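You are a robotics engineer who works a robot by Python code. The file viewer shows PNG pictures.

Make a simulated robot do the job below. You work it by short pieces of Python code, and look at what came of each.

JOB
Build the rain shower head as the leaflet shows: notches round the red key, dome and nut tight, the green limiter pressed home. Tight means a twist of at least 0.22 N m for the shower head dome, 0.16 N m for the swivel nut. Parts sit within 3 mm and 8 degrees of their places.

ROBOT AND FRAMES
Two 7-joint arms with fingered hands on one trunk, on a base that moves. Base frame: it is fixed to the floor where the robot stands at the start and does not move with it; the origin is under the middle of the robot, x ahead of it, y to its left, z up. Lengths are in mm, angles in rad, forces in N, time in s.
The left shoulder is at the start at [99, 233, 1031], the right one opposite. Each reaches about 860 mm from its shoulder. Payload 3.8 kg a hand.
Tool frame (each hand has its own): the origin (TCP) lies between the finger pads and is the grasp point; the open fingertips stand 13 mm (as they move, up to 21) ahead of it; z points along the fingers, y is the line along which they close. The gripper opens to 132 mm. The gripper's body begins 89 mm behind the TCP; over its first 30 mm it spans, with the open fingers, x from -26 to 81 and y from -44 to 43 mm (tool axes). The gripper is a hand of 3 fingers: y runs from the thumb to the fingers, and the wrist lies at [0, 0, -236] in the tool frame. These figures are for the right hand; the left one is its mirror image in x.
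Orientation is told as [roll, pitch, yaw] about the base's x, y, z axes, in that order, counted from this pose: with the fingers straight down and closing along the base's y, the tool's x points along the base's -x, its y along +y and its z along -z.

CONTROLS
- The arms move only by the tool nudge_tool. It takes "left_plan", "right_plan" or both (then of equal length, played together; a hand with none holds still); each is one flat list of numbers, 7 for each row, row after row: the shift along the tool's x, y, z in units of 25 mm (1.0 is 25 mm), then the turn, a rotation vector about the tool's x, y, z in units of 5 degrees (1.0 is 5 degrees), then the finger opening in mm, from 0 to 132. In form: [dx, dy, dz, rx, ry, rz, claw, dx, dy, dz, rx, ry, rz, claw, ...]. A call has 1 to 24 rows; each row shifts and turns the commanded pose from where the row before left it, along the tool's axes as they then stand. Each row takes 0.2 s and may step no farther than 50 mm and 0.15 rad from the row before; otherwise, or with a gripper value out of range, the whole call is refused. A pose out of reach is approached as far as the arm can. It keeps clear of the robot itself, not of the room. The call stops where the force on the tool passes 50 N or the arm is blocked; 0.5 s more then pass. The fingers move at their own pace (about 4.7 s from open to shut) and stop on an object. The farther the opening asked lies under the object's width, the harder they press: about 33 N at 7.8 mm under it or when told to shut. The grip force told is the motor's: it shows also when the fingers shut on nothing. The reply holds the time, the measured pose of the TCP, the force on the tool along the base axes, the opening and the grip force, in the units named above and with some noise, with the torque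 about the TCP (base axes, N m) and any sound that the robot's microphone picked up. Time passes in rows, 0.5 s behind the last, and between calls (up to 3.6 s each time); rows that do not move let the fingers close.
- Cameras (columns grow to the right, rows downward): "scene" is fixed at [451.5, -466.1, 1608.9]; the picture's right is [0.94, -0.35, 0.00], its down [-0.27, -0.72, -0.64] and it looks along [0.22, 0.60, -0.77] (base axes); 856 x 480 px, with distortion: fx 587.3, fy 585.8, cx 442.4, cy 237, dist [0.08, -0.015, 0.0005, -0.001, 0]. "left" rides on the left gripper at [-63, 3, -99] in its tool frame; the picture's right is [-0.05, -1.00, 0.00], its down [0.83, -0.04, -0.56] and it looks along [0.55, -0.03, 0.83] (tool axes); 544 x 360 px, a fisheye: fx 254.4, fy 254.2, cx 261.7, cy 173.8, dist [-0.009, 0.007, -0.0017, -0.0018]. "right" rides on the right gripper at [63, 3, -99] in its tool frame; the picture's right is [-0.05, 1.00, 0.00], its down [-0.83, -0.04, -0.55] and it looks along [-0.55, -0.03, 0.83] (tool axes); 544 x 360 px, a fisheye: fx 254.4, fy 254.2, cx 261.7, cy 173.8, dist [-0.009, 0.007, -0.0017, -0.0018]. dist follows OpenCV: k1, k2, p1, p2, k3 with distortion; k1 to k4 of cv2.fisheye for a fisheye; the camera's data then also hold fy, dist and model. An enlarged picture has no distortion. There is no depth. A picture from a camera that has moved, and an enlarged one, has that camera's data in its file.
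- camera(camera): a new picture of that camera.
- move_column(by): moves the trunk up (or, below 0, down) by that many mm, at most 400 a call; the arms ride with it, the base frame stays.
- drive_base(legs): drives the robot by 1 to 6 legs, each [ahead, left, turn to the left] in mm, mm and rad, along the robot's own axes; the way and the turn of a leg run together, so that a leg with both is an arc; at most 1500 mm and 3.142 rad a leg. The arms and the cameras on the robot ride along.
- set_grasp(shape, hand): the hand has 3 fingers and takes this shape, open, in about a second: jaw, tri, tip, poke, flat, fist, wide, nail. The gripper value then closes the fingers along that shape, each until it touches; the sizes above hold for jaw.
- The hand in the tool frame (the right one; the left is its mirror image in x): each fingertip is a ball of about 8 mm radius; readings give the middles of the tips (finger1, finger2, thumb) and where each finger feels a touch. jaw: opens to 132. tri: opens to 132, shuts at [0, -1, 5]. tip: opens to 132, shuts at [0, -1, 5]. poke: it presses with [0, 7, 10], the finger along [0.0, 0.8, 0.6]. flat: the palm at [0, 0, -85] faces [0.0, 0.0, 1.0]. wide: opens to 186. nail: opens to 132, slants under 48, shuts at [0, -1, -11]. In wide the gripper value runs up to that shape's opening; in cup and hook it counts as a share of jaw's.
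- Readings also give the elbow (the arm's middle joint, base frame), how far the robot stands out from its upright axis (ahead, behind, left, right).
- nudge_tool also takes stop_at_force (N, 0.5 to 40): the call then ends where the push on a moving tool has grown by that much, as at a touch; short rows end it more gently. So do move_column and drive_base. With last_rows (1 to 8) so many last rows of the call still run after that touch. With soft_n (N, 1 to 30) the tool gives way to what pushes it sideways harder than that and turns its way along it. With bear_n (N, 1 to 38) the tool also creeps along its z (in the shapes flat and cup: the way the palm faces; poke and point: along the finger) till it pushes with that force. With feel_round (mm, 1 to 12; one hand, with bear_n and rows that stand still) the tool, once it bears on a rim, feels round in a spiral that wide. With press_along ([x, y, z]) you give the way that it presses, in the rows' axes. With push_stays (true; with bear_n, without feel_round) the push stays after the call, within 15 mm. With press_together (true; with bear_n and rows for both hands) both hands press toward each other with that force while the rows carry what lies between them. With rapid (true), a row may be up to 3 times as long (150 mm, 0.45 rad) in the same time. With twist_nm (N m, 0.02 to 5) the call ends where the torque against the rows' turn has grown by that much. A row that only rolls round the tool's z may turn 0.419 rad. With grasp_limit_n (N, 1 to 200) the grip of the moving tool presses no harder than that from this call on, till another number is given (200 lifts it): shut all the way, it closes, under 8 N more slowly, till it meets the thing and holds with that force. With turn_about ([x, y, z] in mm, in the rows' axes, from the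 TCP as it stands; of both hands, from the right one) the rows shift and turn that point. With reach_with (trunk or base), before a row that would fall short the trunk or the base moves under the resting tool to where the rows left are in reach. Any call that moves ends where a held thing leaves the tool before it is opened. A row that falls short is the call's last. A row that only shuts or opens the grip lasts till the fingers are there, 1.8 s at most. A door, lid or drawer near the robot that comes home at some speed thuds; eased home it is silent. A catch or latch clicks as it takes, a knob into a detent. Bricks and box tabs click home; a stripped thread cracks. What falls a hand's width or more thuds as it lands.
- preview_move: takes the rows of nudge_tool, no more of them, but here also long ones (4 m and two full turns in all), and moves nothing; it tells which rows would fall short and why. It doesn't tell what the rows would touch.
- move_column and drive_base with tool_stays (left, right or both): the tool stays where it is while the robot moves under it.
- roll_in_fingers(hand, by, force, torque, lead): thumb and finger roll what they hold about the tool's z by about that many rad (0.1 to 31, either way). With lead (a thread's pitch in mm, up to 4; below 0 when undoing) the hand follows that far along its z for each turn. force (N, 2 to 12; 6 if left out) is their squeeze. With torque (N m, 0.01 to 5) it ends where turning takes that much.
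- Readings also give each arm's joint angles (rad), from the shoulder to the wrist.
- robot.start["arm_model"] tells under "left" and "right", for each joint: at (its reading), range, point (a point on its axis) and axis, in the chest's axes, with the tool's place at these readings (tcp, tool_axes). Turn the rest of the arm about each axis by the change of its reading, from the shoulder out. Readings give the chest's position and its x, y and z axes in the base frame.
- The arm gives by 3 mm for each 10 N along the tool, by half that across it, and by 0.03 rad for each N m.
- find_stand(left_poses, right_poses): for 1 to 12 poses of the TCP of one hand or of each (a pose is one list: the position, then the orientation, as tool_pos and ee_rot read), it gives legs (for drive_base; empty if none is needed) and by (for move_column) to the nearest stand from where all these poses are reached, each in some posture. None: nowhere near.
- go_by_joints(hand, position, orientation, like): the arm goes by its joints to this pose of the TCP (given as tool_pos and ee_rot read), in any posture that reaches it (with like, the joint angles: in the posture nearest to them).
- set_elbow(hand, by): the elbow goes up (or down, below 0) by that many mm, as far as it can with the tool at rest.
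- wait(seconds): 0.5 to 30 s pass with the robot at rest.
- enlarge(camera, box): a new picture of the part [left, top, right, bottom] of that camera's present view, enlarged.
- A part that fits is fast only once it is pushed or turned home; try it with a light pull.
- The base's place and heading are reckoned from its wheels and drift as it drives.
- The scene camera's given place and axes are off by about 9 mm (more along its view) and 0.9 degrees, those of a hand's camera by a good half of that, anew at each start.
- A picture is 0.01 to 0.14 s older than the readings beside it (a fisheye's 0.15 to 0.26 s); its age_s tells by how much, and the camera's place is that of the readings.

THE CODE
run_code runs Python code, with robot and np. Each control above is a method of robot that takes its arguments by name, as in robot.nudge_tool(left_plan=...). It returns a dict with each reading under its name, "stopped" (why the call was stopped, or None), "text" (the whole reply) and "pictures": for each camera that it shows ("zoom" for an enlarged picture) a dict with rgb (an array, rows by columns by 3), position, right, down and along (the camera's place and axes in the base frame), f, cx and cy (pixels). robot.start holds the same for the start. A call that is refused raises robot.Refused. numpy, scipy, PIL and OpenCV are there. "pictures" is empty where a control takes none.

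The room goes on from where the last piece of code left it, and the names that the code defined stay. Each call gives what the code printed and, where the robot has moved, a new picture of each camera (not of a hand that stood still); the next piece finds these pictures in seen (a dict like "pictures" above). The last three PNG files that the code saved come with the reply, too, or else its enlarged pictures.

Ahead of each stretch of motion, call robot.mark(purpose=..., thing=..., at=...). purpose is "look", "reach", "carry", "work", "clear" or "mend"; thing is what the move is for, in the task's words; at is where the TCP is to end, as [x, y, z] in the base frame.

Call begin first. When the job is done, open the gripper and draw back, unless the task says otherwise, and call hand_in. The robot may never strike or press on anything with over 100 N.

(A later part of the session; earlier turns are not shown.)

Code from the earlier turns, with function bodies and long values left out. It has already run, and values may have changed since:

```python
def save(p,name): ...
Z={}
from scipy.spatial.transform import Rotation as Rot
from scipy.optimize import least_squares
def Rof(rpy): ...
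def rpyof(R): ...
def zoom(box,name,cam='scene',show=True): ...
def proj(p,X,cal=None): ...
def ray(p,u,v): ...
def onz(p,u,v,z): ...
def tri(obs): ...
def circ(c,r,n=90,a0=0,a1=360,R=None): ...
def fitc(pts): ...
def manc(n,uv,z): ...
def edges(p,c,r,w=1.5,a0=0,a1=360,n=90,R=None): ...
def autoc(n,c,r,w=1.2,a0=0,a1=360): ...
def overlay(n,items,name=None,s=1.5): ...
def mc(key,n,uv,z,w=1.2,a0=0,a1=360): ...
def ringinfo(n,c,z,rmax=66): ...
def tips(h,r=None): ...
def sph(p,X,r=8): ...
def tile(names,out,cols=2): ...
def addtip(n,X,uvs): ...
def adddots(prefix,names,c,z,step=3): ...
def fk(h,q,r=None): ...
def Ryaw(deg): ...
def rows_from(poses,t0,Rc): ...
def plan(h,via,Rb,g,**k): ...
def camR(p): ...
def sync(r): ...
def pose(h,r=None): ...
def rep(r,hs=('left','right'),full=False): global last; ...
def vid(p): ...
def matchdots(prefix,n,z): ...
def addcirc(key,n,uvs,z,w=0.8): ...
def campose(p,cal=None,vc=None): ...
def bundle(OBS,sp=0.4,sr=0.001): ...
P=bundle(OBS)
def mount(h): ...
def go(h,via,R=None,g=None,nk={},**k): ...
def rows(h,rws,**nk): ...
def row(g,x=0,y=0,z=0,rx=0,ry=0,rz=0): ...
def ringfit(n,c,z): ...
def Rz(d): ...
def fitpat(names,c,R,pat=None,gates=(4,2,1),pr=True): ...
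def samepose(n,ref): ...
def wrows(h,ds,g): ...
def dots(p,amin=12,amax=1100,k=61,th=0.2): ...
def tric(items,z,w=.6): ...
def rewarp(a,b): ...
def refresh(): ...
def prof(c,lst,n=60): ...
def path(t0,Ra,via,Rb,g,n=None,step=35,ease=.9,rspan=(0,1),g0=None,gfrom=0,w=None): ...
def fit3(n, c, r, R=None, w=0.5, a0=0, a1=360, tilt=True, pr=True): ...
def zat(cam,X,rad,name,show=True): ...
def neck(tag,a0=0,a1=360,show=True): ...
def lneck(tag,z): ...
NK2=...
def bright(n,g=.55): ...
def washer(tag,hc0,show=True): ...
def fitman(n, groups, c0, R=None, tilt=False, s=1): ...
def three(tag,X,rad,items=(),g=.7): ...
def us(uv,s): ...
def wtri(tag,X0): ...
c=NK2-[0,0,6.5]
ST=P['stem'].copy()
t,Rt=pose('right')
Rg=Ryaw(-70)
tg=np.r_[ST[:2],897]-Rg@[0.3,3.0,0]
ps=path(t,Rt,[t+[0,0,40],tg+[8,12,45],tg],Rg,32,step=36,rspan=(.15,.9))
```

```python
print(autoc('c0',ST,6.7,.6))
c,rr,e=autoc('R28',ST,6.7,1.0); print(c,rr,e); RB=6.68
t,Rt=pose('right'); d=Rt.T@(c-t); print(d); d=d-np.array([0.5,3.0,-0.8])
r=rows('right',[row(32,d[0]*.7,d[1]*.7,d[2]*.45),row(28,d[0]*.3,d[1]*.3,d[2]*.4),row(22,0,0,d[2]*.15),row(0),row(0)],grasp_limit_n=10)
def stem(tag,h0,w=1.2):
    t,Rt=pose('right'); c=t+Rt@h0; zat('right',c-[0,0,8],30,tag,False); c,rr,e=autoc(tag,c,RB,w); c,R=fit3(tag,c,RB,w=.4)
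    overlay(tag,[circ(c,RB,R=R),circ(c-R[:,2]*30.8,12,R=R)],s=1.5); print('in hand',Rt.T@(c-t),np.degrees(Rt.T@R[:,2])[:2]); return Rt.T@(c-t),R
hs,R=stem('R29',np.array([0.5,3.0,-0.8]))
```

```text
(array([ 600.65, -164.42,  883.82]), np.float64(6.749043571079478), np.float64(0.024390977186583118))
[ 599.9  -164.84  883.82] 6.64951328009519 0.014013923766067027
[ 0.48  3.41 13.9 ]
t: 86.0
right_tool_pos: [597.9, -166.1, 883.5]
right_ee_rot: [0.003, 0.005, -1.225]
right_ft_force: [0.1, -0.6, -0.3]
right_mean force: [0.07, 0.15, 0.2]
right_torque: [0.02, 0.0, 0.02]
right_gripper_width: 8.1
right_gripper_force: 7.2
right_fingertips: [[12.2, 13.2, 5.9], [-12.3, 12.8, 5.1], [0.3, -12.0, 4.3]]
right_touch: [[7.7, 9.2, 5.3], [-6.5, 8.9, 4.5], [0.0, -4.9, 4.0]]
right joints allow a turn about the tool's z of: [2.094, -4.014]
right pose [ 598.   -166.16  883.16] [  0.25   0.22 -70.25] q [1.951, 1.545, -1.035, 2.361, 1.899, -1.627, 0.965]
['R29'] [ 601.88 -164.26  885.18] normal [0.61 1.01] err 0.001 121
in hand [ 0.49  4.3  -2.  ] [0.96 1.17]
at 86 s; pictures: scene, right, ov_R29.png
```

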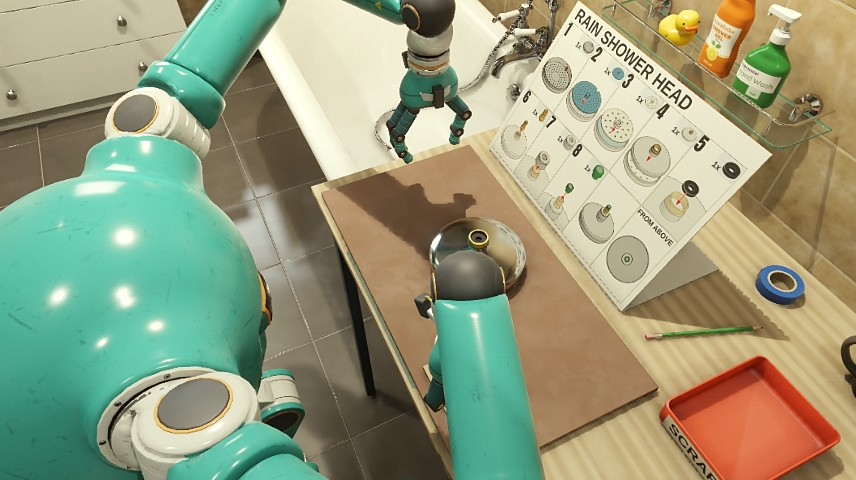

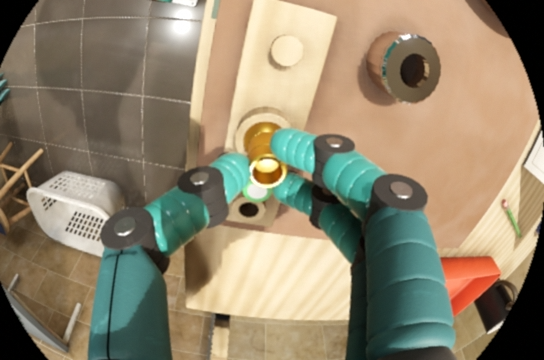

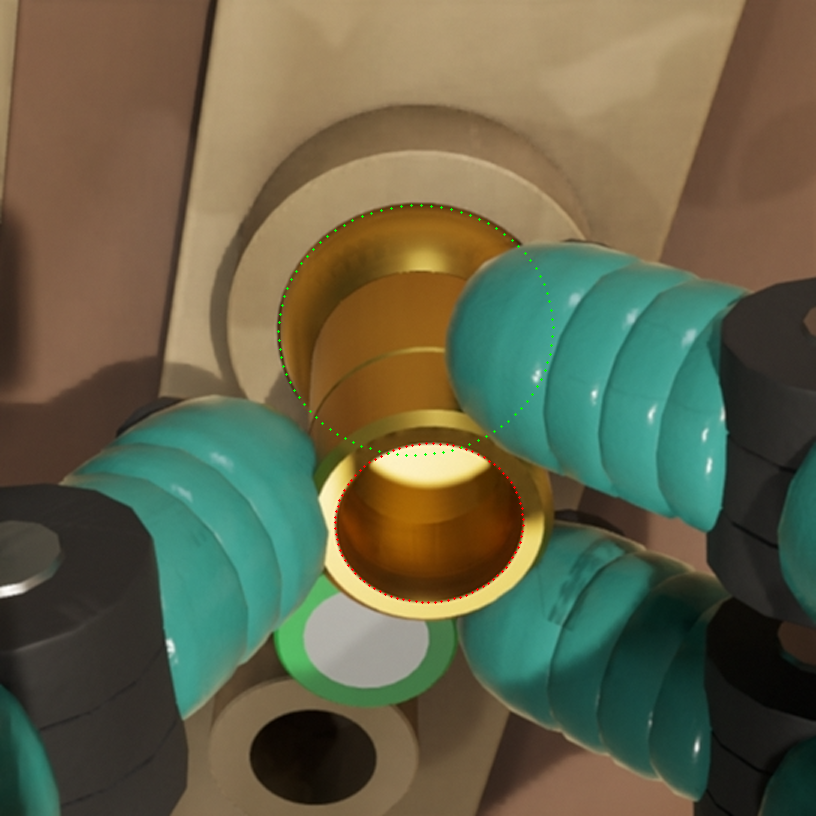

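```python
t,Rt=pose('right'); Rg=Ryaw(-75); tg=np.r_[NK2[:2],949]-Rg@hs
robot.mark(purpose='carry',thing='brass swivel ball',at=[float(tg[0]),float(tg[1]),936])
ps=path(t,Rt,[t+[0,0,15],t+[0,0,70],tg+[-8,-15,32],tg],Rg,0,step=32,rspan=(.2,.9)); ps.append(ps[-1])
r=rep(robot.nudge_tool(right_plan=rows_from(ps,t,Rt)),('right',))
hs,R=stem('R30',hs); t,Rt=pose('right'); c=t+Rt@hs
for cam,k in [('left','L'),('scene','S')]:
    p=zat(cam,(c+NK2)/2,42,k+'30',False); overlay(bright(k+'30',.8),[circ(c,RB,R=R),sph(p,c-R[:,2]*30.8,12),circ(NK2,13.11)],s=1.6)
```

```text
t: 89.1
right_tool_pos: [715.4, 55.2, 944.7]
right_ee_rot: [-0.007, -0.004, -1.305]
right_ft_force: [-0.2, -0.4, -0.1]
right_torque: [0.0, 0.01, 0.01]
right_gripper_width: 8.4
right_gripper_force: 10.2
right_fingertips: [[12.6, 13.5, 5.4], [-12.3, 12.8, 5.1], [0.3, -12.0, 4.3]]
right_touch: [[6.9, 9.6, 5.8], [-6.4, 9.3, 4.9], [0.1, -5.1, 4.6]]
right joints allow a turn about the tool's z of: [1.92, -4.014]
right pose [714.29  54.15 945.02] [ -0.4   -0.26 -74.86] q [2.327, 0.747, -1.244, 1.566, 1.857, -1.742, 1.105]
['R30'] [718.67  55.77 947.38] normal [2.78 1.19] err 0.002 121
in hand [ 0.41  4.63 -2.39] [0.16 2.59]
at 89 s; pictures: scene, right, ov_R30.png, ov_L30b.png, ov_S30b.png
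```

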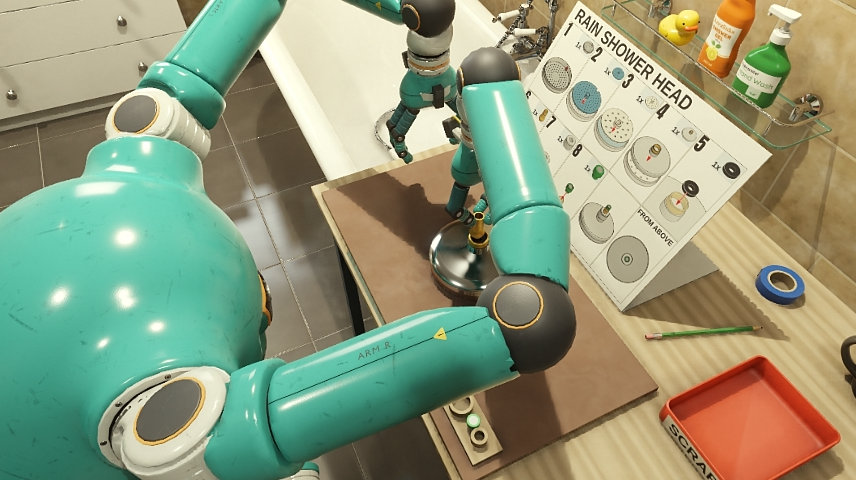

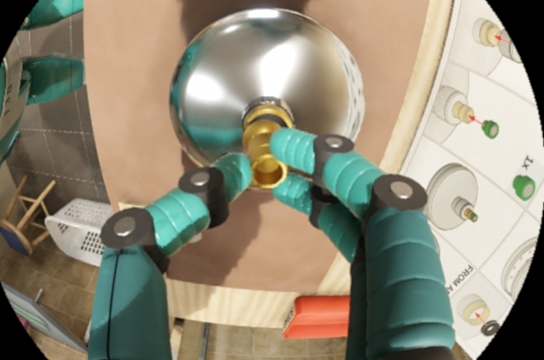

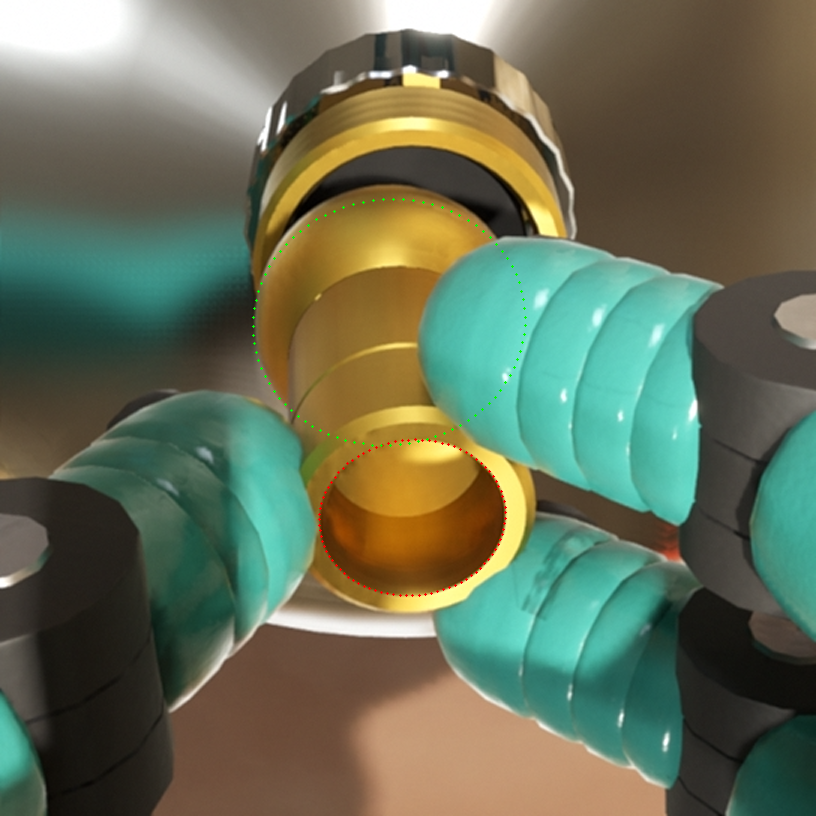

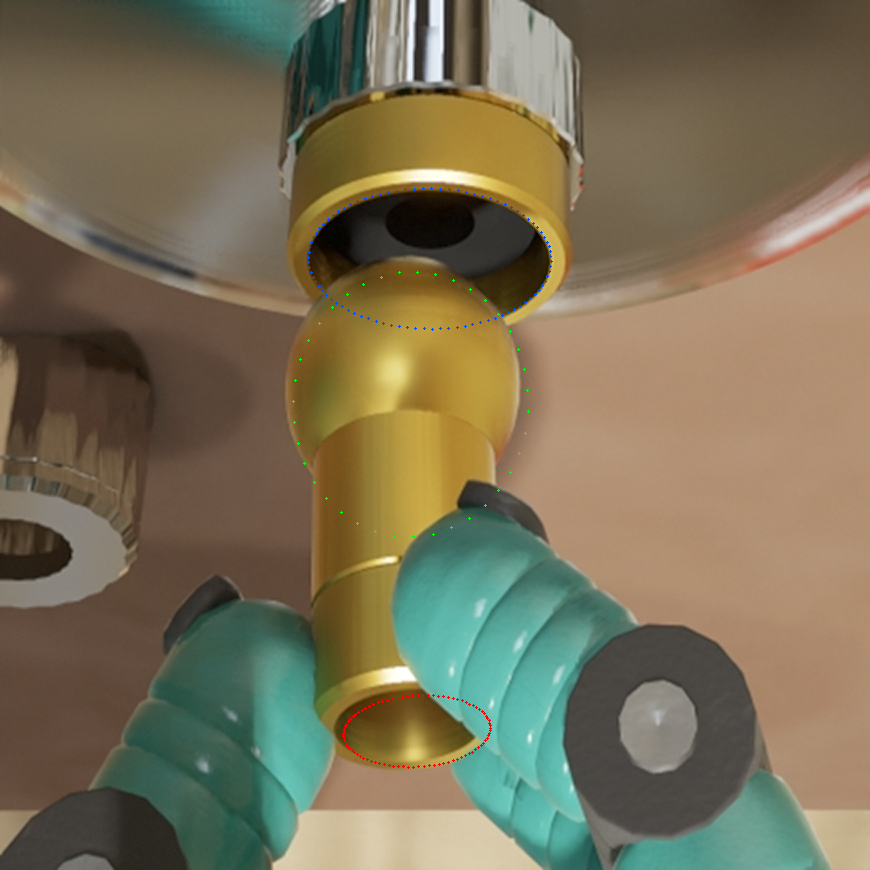

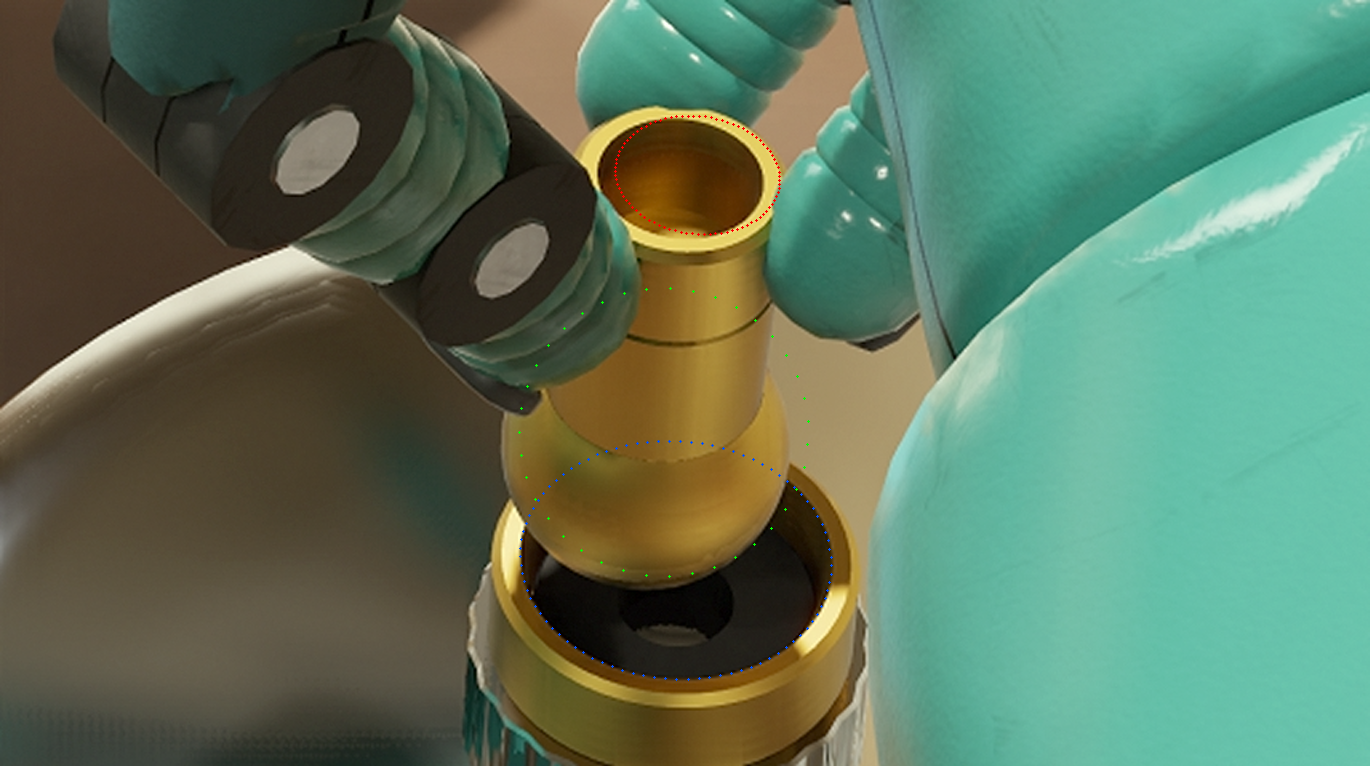

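```python
def fitsph(items,c0,r):
    O=[ray(Z[n],u,v) for n,uv in items for u,v in uv]
    f=lambda x:[np.linalg.norm((x-o)-d*((x-o)@d))-r for o,d in O]
    s=least_squares(f,c0); print('sphere',s.x,np.round(s.fun,2)); return s.x
B=fitsph([('L30',us([(286,390),(521,385),(320,297),(485,292),(303,455),(508,440)],1.6)),('S30',us([(502,445),(789,440),(646,590),(545,548),(748,546)],1.6))],c-[0,0,32],12)
X=tric([('L30b',us([(337,728),(405,690),(410,760),(360,700),(470,745)],1.6)),('S30b',us([(598,178),(762,180),(680,119),(680,237)],1.6))],947,w=.4)
ax=(X-B)/np.linalg.norm(X-B); print('axis',np.degrees(ax[:2]),np.linalg.norm(X-B))
ax=(ax+R[:,2])/2; dR=Rot.from_rotvec(np.cross(ax,[0,0,1])).as_matrix()
t,Rt=pose('right'); hb=Rt.T@(c-R[:,2]*np.linalg.norm(X-B)-t); R2=dR@Rt
d=np.r_[np.array([718.7,53.8])-B[:2],0]; print(d)
ps=[(t+Rt@hb-R2@hb+d+[0,0,-.5],R2,0)]
for dz in [1.5,2,2]+[1.1]*7: ps.append((ps[-1][0]+[0,0,-dz],R2,0))
r=rep(robot.nudge_tool(right_plan=rows_from(ps,t,Rt),stop_at_force=2.5),('right',))
hs,R=stem('R31',hs); t,Rt=pose('right'); c=np.r_[NK2[:2],(t+Rt@hs)[2]]
for cam,k in [('left','L'),('scene','S')]:
    p=zat(cam,(c+NK2)/2,40,k+'31',False); overlay(bright(k+'31',.8),[circ(c,RB),sph(p,c-[0,0,32],12),circ(NK2,13.11)],s=1.6)
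```

```text
sphere [716.17  55.68 914.93] [-0.17  0.25 -0.36 -0.11 -0.13  0.13  0.22 -0.33  0.2   0.25 -0.13]
  L30b [718.11  56.06 947.  ] dia 13.52 err 0.09
  S30b [717.39  56.23 947.  ] dia 13.24 err 0.12
tri [717.77  56.31 946.98] [array([-2.2, -1. ]), array([ 2.5, -1.1])]
axis [2.86 1.11] 32.09772654377739
[ 2.53 -1.88  0.  ]
t: 91.8
right_tool_pos: [715.6, 52.6, 935.8]
right_ee_rot: [0.048, 0.006, -1.306]
right_ft_force: [0.2, 0.0, 0.5]
right_torque: [0.0, -0.01, 0.03]
right_gripper_width: 8.2
right_gripper_force: 9.9
right_fingertips: [[12.6, 11.9, 4.4], [-12.0, 11.9, 5.2], [0.3, -12.0, 4.3]]
right_touch: [[8.1, 9.1, 4.7], [-7.4, 7.7, 5.1], [0.7, -5.9, 4.2]]
right joints allow a turn about the tool's z of: [1.92, -4.014]
stopped in row 11 (right hand): the force on the tool changed by as much as was asked; the commanded pose now lies on the row's line, as far along as the tool got
right pose [714.81  52.49 936.27] [  2.78   0.27 -74.79] q [2.304, 0.782, -1.241, 1.646, 1.806, -1.695, 1.136]
['R31'] [718.72  54.05 939.05] normal [-1.52  1.15] err 0.002 118
in hand [ 0.5   4.31 -2.57] [1.78 1.62]
at 92 s; pictures: scene, right, ov_R31.png, ov_L31b.png, ov_S31b.png
```

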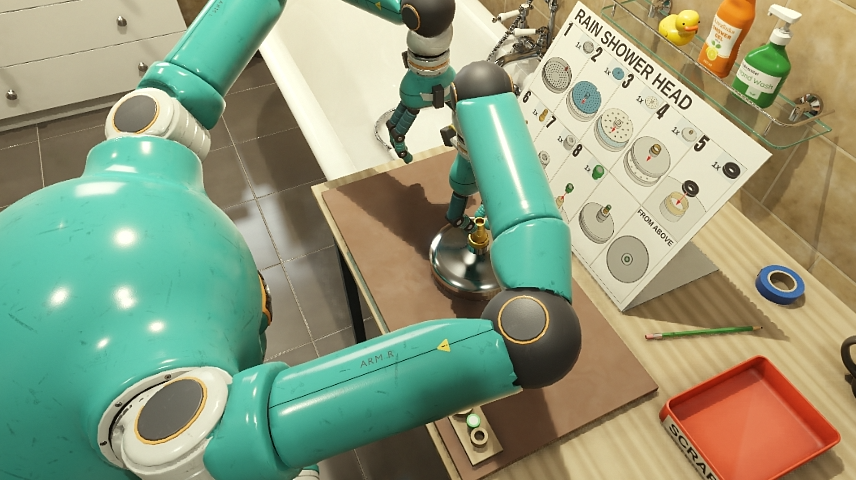

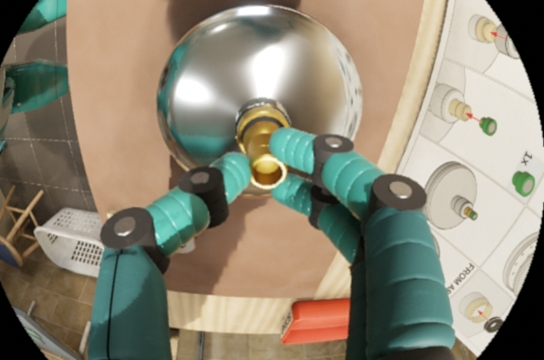

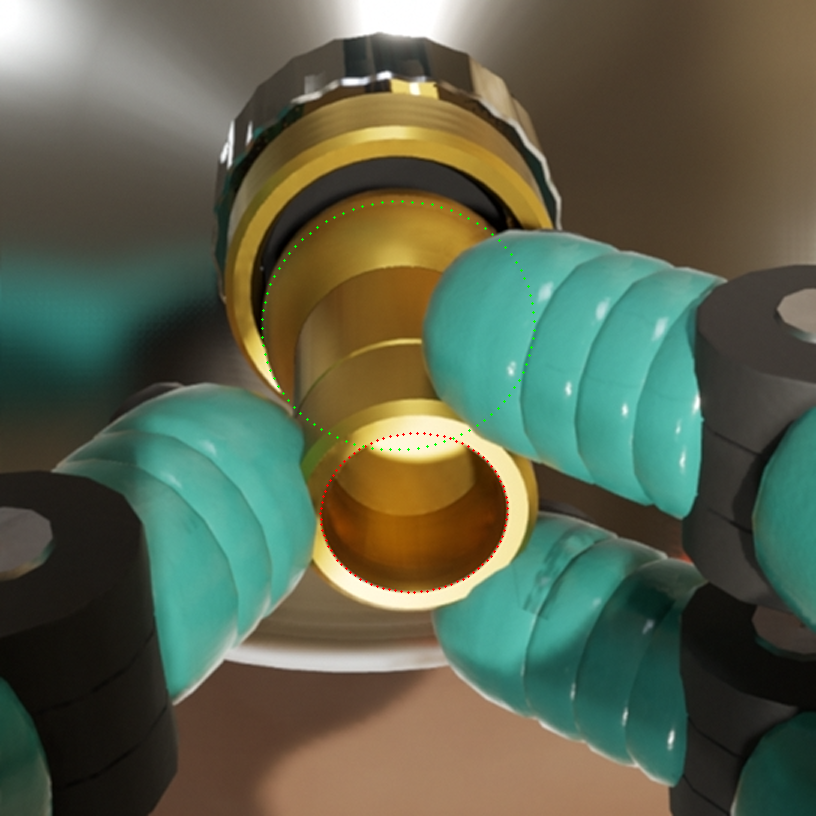

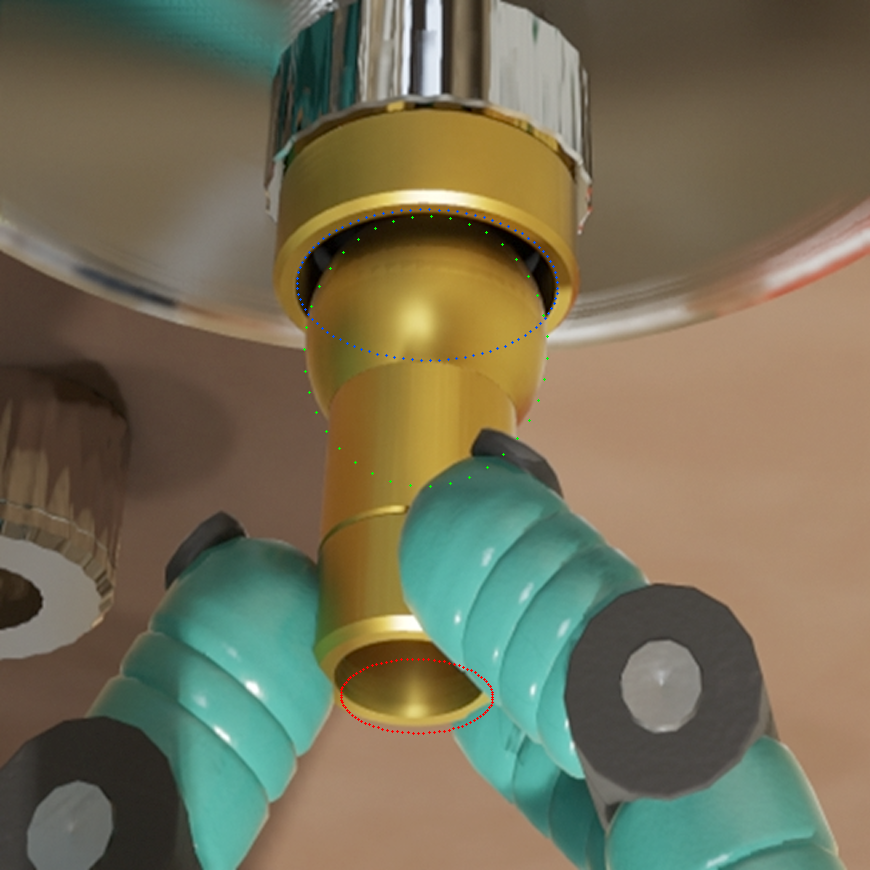

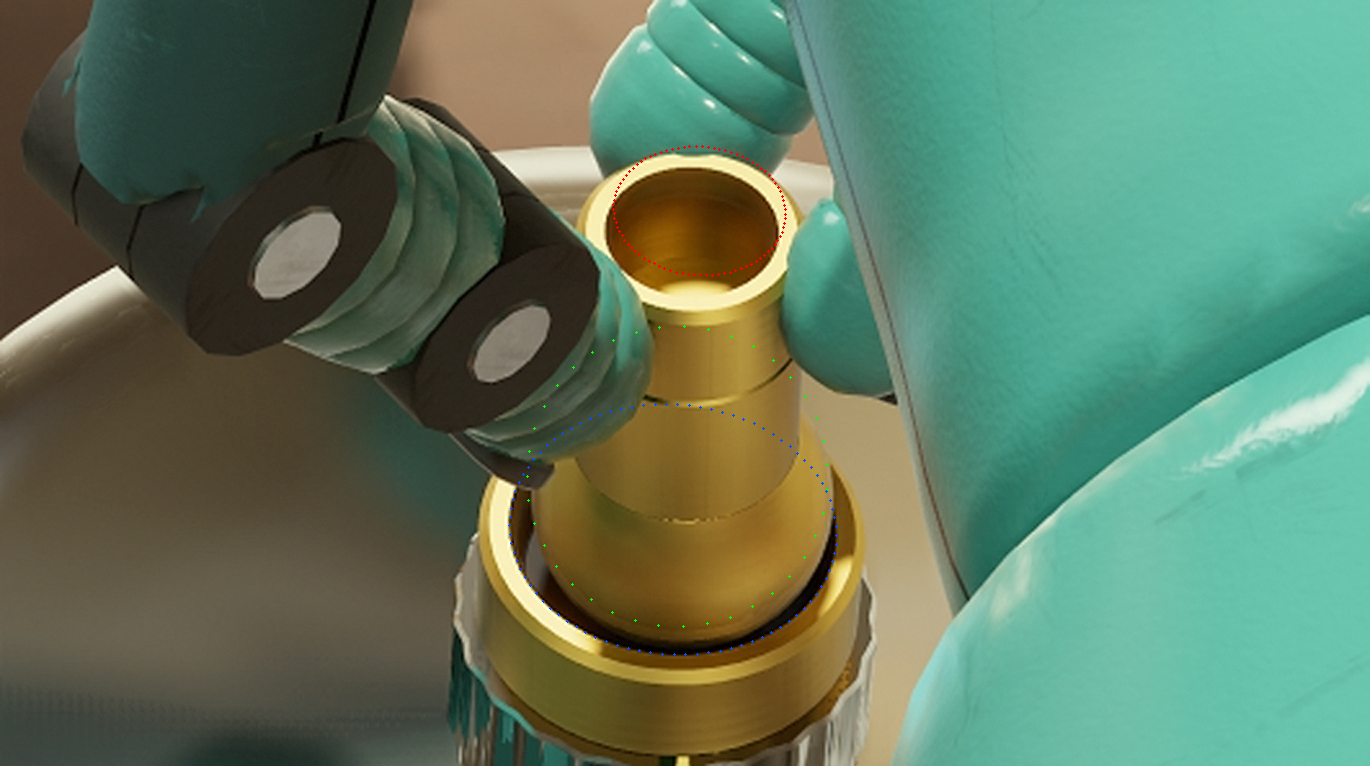

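```python
robot.mark(purpose='clear',thing='brass swivel ball',at=[715,52.5,960])
r=rows('right',[row(28)])
hs,R=stem('R32',hs); c=np.r_[NK2[:2],937.4]
for cam,k in [('left','L'),('scene','S')]:
    p=zat(cam,(c+NK2)/2,40,k+'32',False); overlay(bright(k+'32',.8),[circ(c,RB),sph(p,c-[0,0,32],12),circ(NK2,13.11)],s=1.6)
```

```text
t: 92.9
right_tool_pos: [715.7, 52.7, 935.7]
right_ee_rot: [0.048, 0.006, -1.306]
right_ft_force: [0.7, 0.1, -0.4]
right_mean force: [-0.06, -0.09, 0.7]
right_torque: [-0.01, 0.0, 0.0]
right_gripper_width: 26.9
right_gripper_force: 0.1
right_fingertips: [[11.7, 21.9, 6.8], [-12.2, 23.3, 5.1], [0.9, -23.1, 4.4]]
right joints allow a turn about the tool's z of: [1.92, -4.014]
right pose [714.8   52.58 936.17] [  2.78   0.27 -74.78] q [2.304, 0.782, -1.241, 1.646, 1.806, -1.695, 1.136]
['R32'] [719.81  53.58 938.79] normal [-0.07  0.29] err 0.002 118
in hand [-0.34  5.22 -2.37] [0.56 2.79]
at 93 s; pictures: scene, right, ov_R32.png, ov_L32b.png, ov_S32b.png
```

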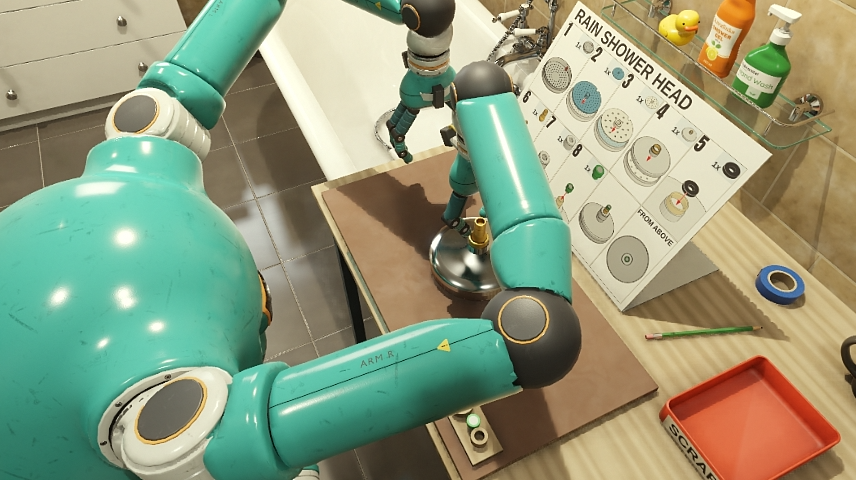

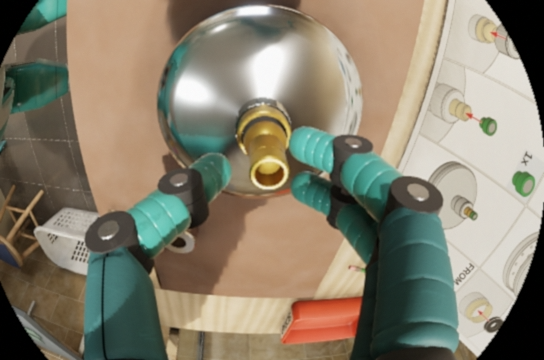

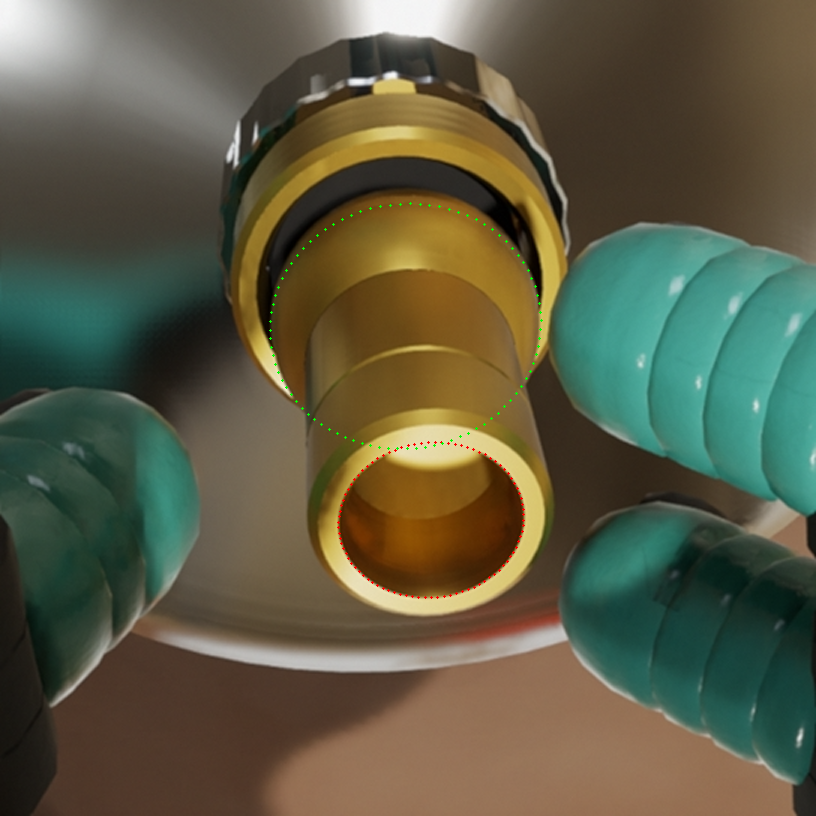

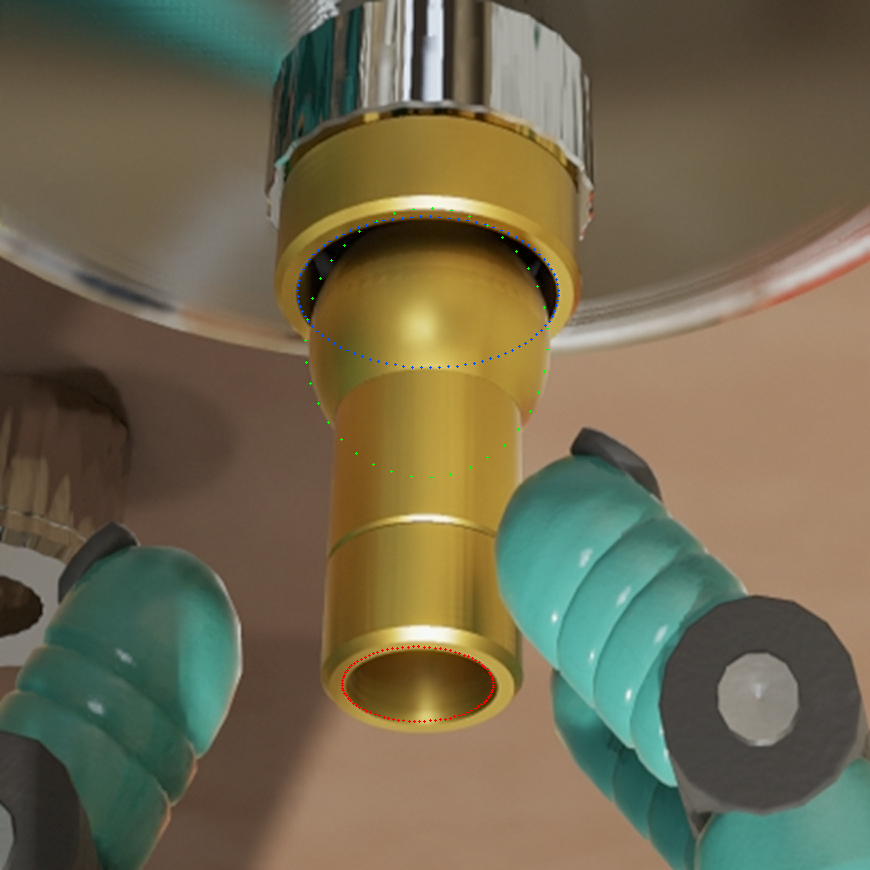

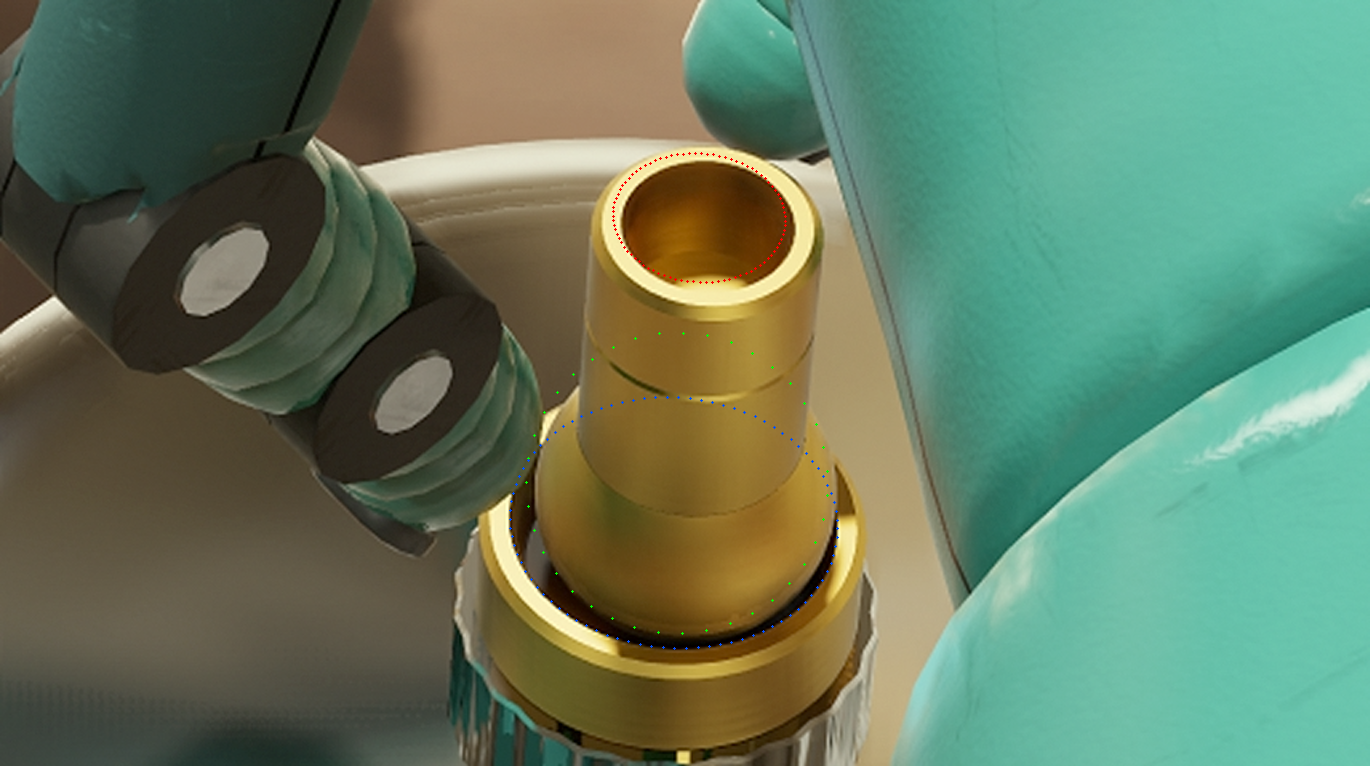

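```python
ST2=tric([('L32b',us([(346,686),(498,686),(422,647),(422,722)],1.6)),('S32b',us([(622,222),(794,225),(708,160),(708,288)],1.6))],937.4,w=.4)
NU=P['nut'].copy()
t,Rt=pose('right'); Rg=Ryaw(8); tg=np.r_[NU[:2],874]-Rg@[0.3,1.2,0]
robot.mark(purpose='reach',thing='swivel nut',at=[float(tg[0]),float(tg[1]),853.5])
ps=path(t,Rt,[t+[2,.5,22],t+[2,0,50],tg+[0,0,95],tg],Rg,54,step=34,rspan=(.1,.97)); ps.append(ps[-1])
print(np.array([p[0] for p in ps[:6]]),len(ps))
r=rep(robot.nudge_tool(right_plan=rows_from(ps,t,Rt)),('right',))
zat('right',NU,32,'R33',False); c,rr,e=autoc('R33',NU,9.5,2); print(c,rr,e,autoc('f',NU,9.5,.6)); overlay('R33',[circ(c,rr),circ(c-[0,0,24],19.5)])
zat('left',(ST2+NK2)/2,40,'L33',False); overlay('L33',[circ(ST2,RB),circ(NK2,13.11)],s=1)
```

```text
L32b [719.14  53.65 937.4 ] dia 13.46 err 0.02
  S32b [719.05  53.09 937.4 ] dia 13.50 err 0.00
tri [719.15  53.25 937.21] [array([-0.1, -0.1]), array([ 0.2, -0.1])]
[[715.45  52.73 943.75]
 [716.5   52.91 960.  ]
 [714.62  46.68 978.28]
 [707.34  26.45 980.83]
 [699.96   6.03 980.23]
 [692.6  -14.33 978.51]] 16
t: 96.2
right_tool_pos: [661.6, -98.0, 873.7]
right_ee_rot: [0.001, -0.001, 0.142]
right_ft_force: [0.6, 0.1, -0.8]
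right_torque: [0.01, 0.01, 0.02]
right_gripper_width: 52.8
right_gripper_force: 0.1
right_fingertips: [[12.1, 35.6, 6.0], [-12.1, 35.3, 5.2], [0.1, -36.1, 3.9]]
right joints allow a turn about the tool's z of: [3.316, -2.618]
right pose [662.85 -98.42 873.92] [ 0.07 -0.21  8.19] q [2.03, 1.237, -1.136, 2.11, 1.792, -1.663, -0.356]
[662.69 -95.86 858.61] 9.510188828428463 0.08590877368042626 (array([661.78, -97.24, 858.61]), np.float64(9.525481523995342), np.float64(0.05993002894925237))
at 96 s; pictures: scene, right, ov_R33.png, ov_L33.png
```

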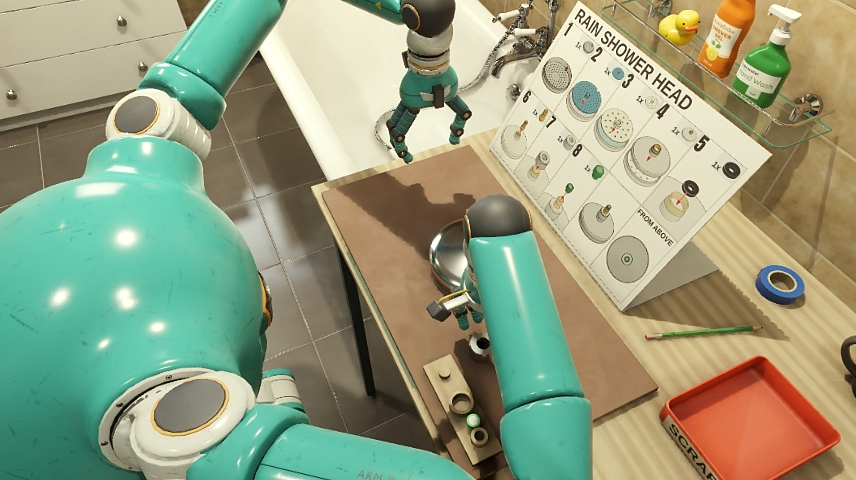

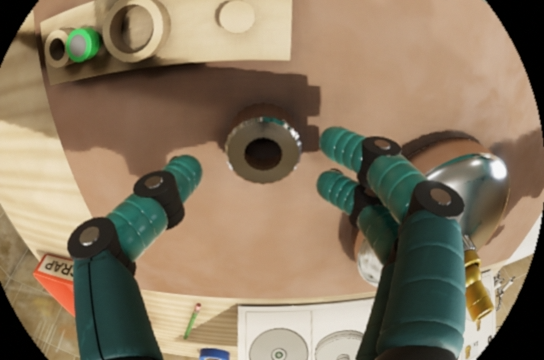

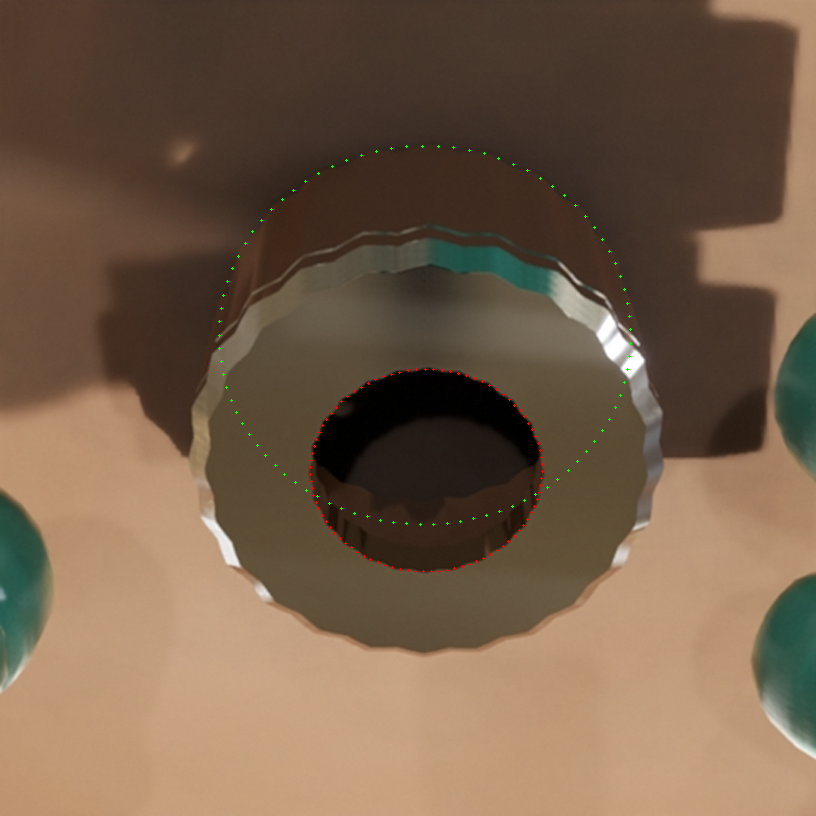

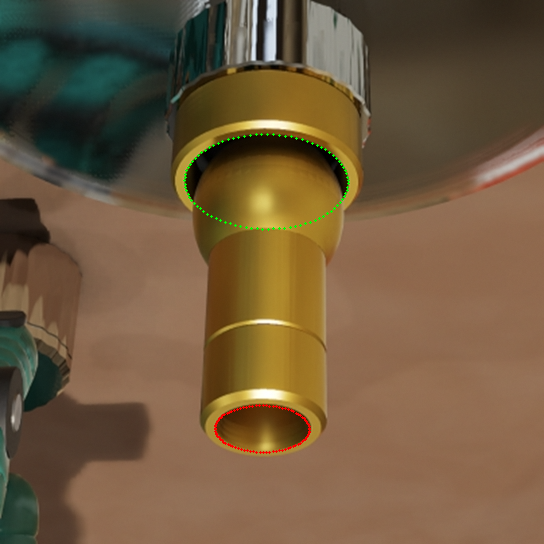

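```python
t,Rt=pose('right'); d=Rt.T@(c-t); print(d); d=d-np.array([0.2,.8,-4.5])
r=rows('right',[row(54,d[0]*.7,d[1]*.7,d[2]*.45),row(50,d[0]*.3,d[1]*.3,d[2]*.4),row(44,0,0,d[2]*.15),row(0),row(0)],grasp_limit_n=20)
RN=9.52
def nut(tag,h0,w=1.5,show=True):
    t,Rt=pose('right'); c=t+Rt@h0; zat('right',c-[0,0,8],34,tag,False); c,rr,e=autoc(tag,c,RN,w); c,R=fit3(tag,c,RN,w=.5)
    if show: overlay(tag,[circ(c,RN,R=R),circ(c-R[:,2]*24,19.5,R=R)],s=1.5)
    print('in hand',Rt.T@(c-t),np.degrees(Rt.T@R[:,2])[:2]); return Rt.T@(c-t),R
hn,R=nut('R34',np.array([0.2,.8,-4.5]),show=False)
assert 28<r['right_gripper_width']<40 and np.linalg.norm(hn-[0,1,-4.5])<3.5
t,Rt=pose('right'); Rg=Ryaw(92); tg=np.r_[ST2[:2],969]-Rg@hn
robot.mark(purpose='carry',thing='swivel nut',at=[float(tg[0]),float(tg[1]),916])
ps=path(t,Rt,[t+[0,0,125],tg+[-8,-20,22],tg],Rg,0,step=32,rspan=(.05,.97)); ps.append(ps[-1])
r=rep(robot.nudge_tool(right_plan=rows_from(ps,t,Rt)),('right',))
hn,R=nut('R35',hn); t,Rt=pose('right'); c=t+Rt@hn
for cam,k in [('left','L'),('scene','S')]:
    p=zat(cam,c-[0,0,20],42,k+'35',False); overlay(bright(k+'35',.8),[circ(c,RN,R=R),circ(c-R[:,2]*24,19.5,R=R),circ(ST2,RB)],s=1.6)
```

```text
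[-0.16  2.53 15.31]
t: 98.4
right_tool_pos: [662.2, -96.7, 854.4]
right_ee_rot: [0.001, -0.001, 0.14]
right_ft_force: [0.3, -0.5, -0.3]
right_mean force: [0.11, -0.04, 0.22]
right_torque: [0.03, 0.0, 0.01]
right_gripper_width: 33.6
right_gripper_force: 13.6
right_fingertips: [[11.5, 22.6, 4.9], [-12.4, 24.4, 5.3], [-0.6, -23.8, 4.9]]
right_touch: [[8.1, 18.4, 5.2], [-8.8, 19.0, 4.7], [-0.1, -17.5, 4.4]]
right joints allow a turn about the tool's z of: [3.316, -2.618]
right pose [660.73 -99.03 853.34] [-0.01 -0.12  7.95] q [1.991, 1.23, -1.152, 2.126, 1.749, -1.634, -0.346]
['R34'] [657.84 -98.02 859.66] normal [  2.14 -10.83] err 0.109 90
in hand [ 2.71  1.4  -6.33] [ -0.73 -11.03]
t: 101.6
right_tool_pos: [722.0, 57.1, 962.1]
right_ee_rot: [0.006, -0.001, 1.609]
right_ft_force: [0.2, -0.1, 0.1]
right_torque: [0.0, 0.02, -0.02]
right_gripper_width: 33.1
right_gripper_force: 13.7
right_fingertips: [[11.5, 22.6, 4.9], [-12.4, 24.4, 5.3], [-0.6, -23.8, 4.9]]
right_touch: [[7.8, 18.3, 5.8], [-9.5, 19.3, 5.1], [-0.9, -17.9, 3.9]]
right joints allow a turn about the tool's z of: [5.236, -1.222]
right pose [722.18  56.78 961.81] [ 0.36 -0.02 92.14] q [2.342, 0.73, -1.22, 1.501, 1.857, -1.78, -1.841]
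['R35'] [719.3   54.39 966.91] normal [-4.83 -4.58] err 0.121 97
in hand [ 2.28  3.   -5.08] [4.38 5.36]
at 102 s; pictures: scene, right, ov_R35.png, ov_L35b.png, ov_S35b.png
```

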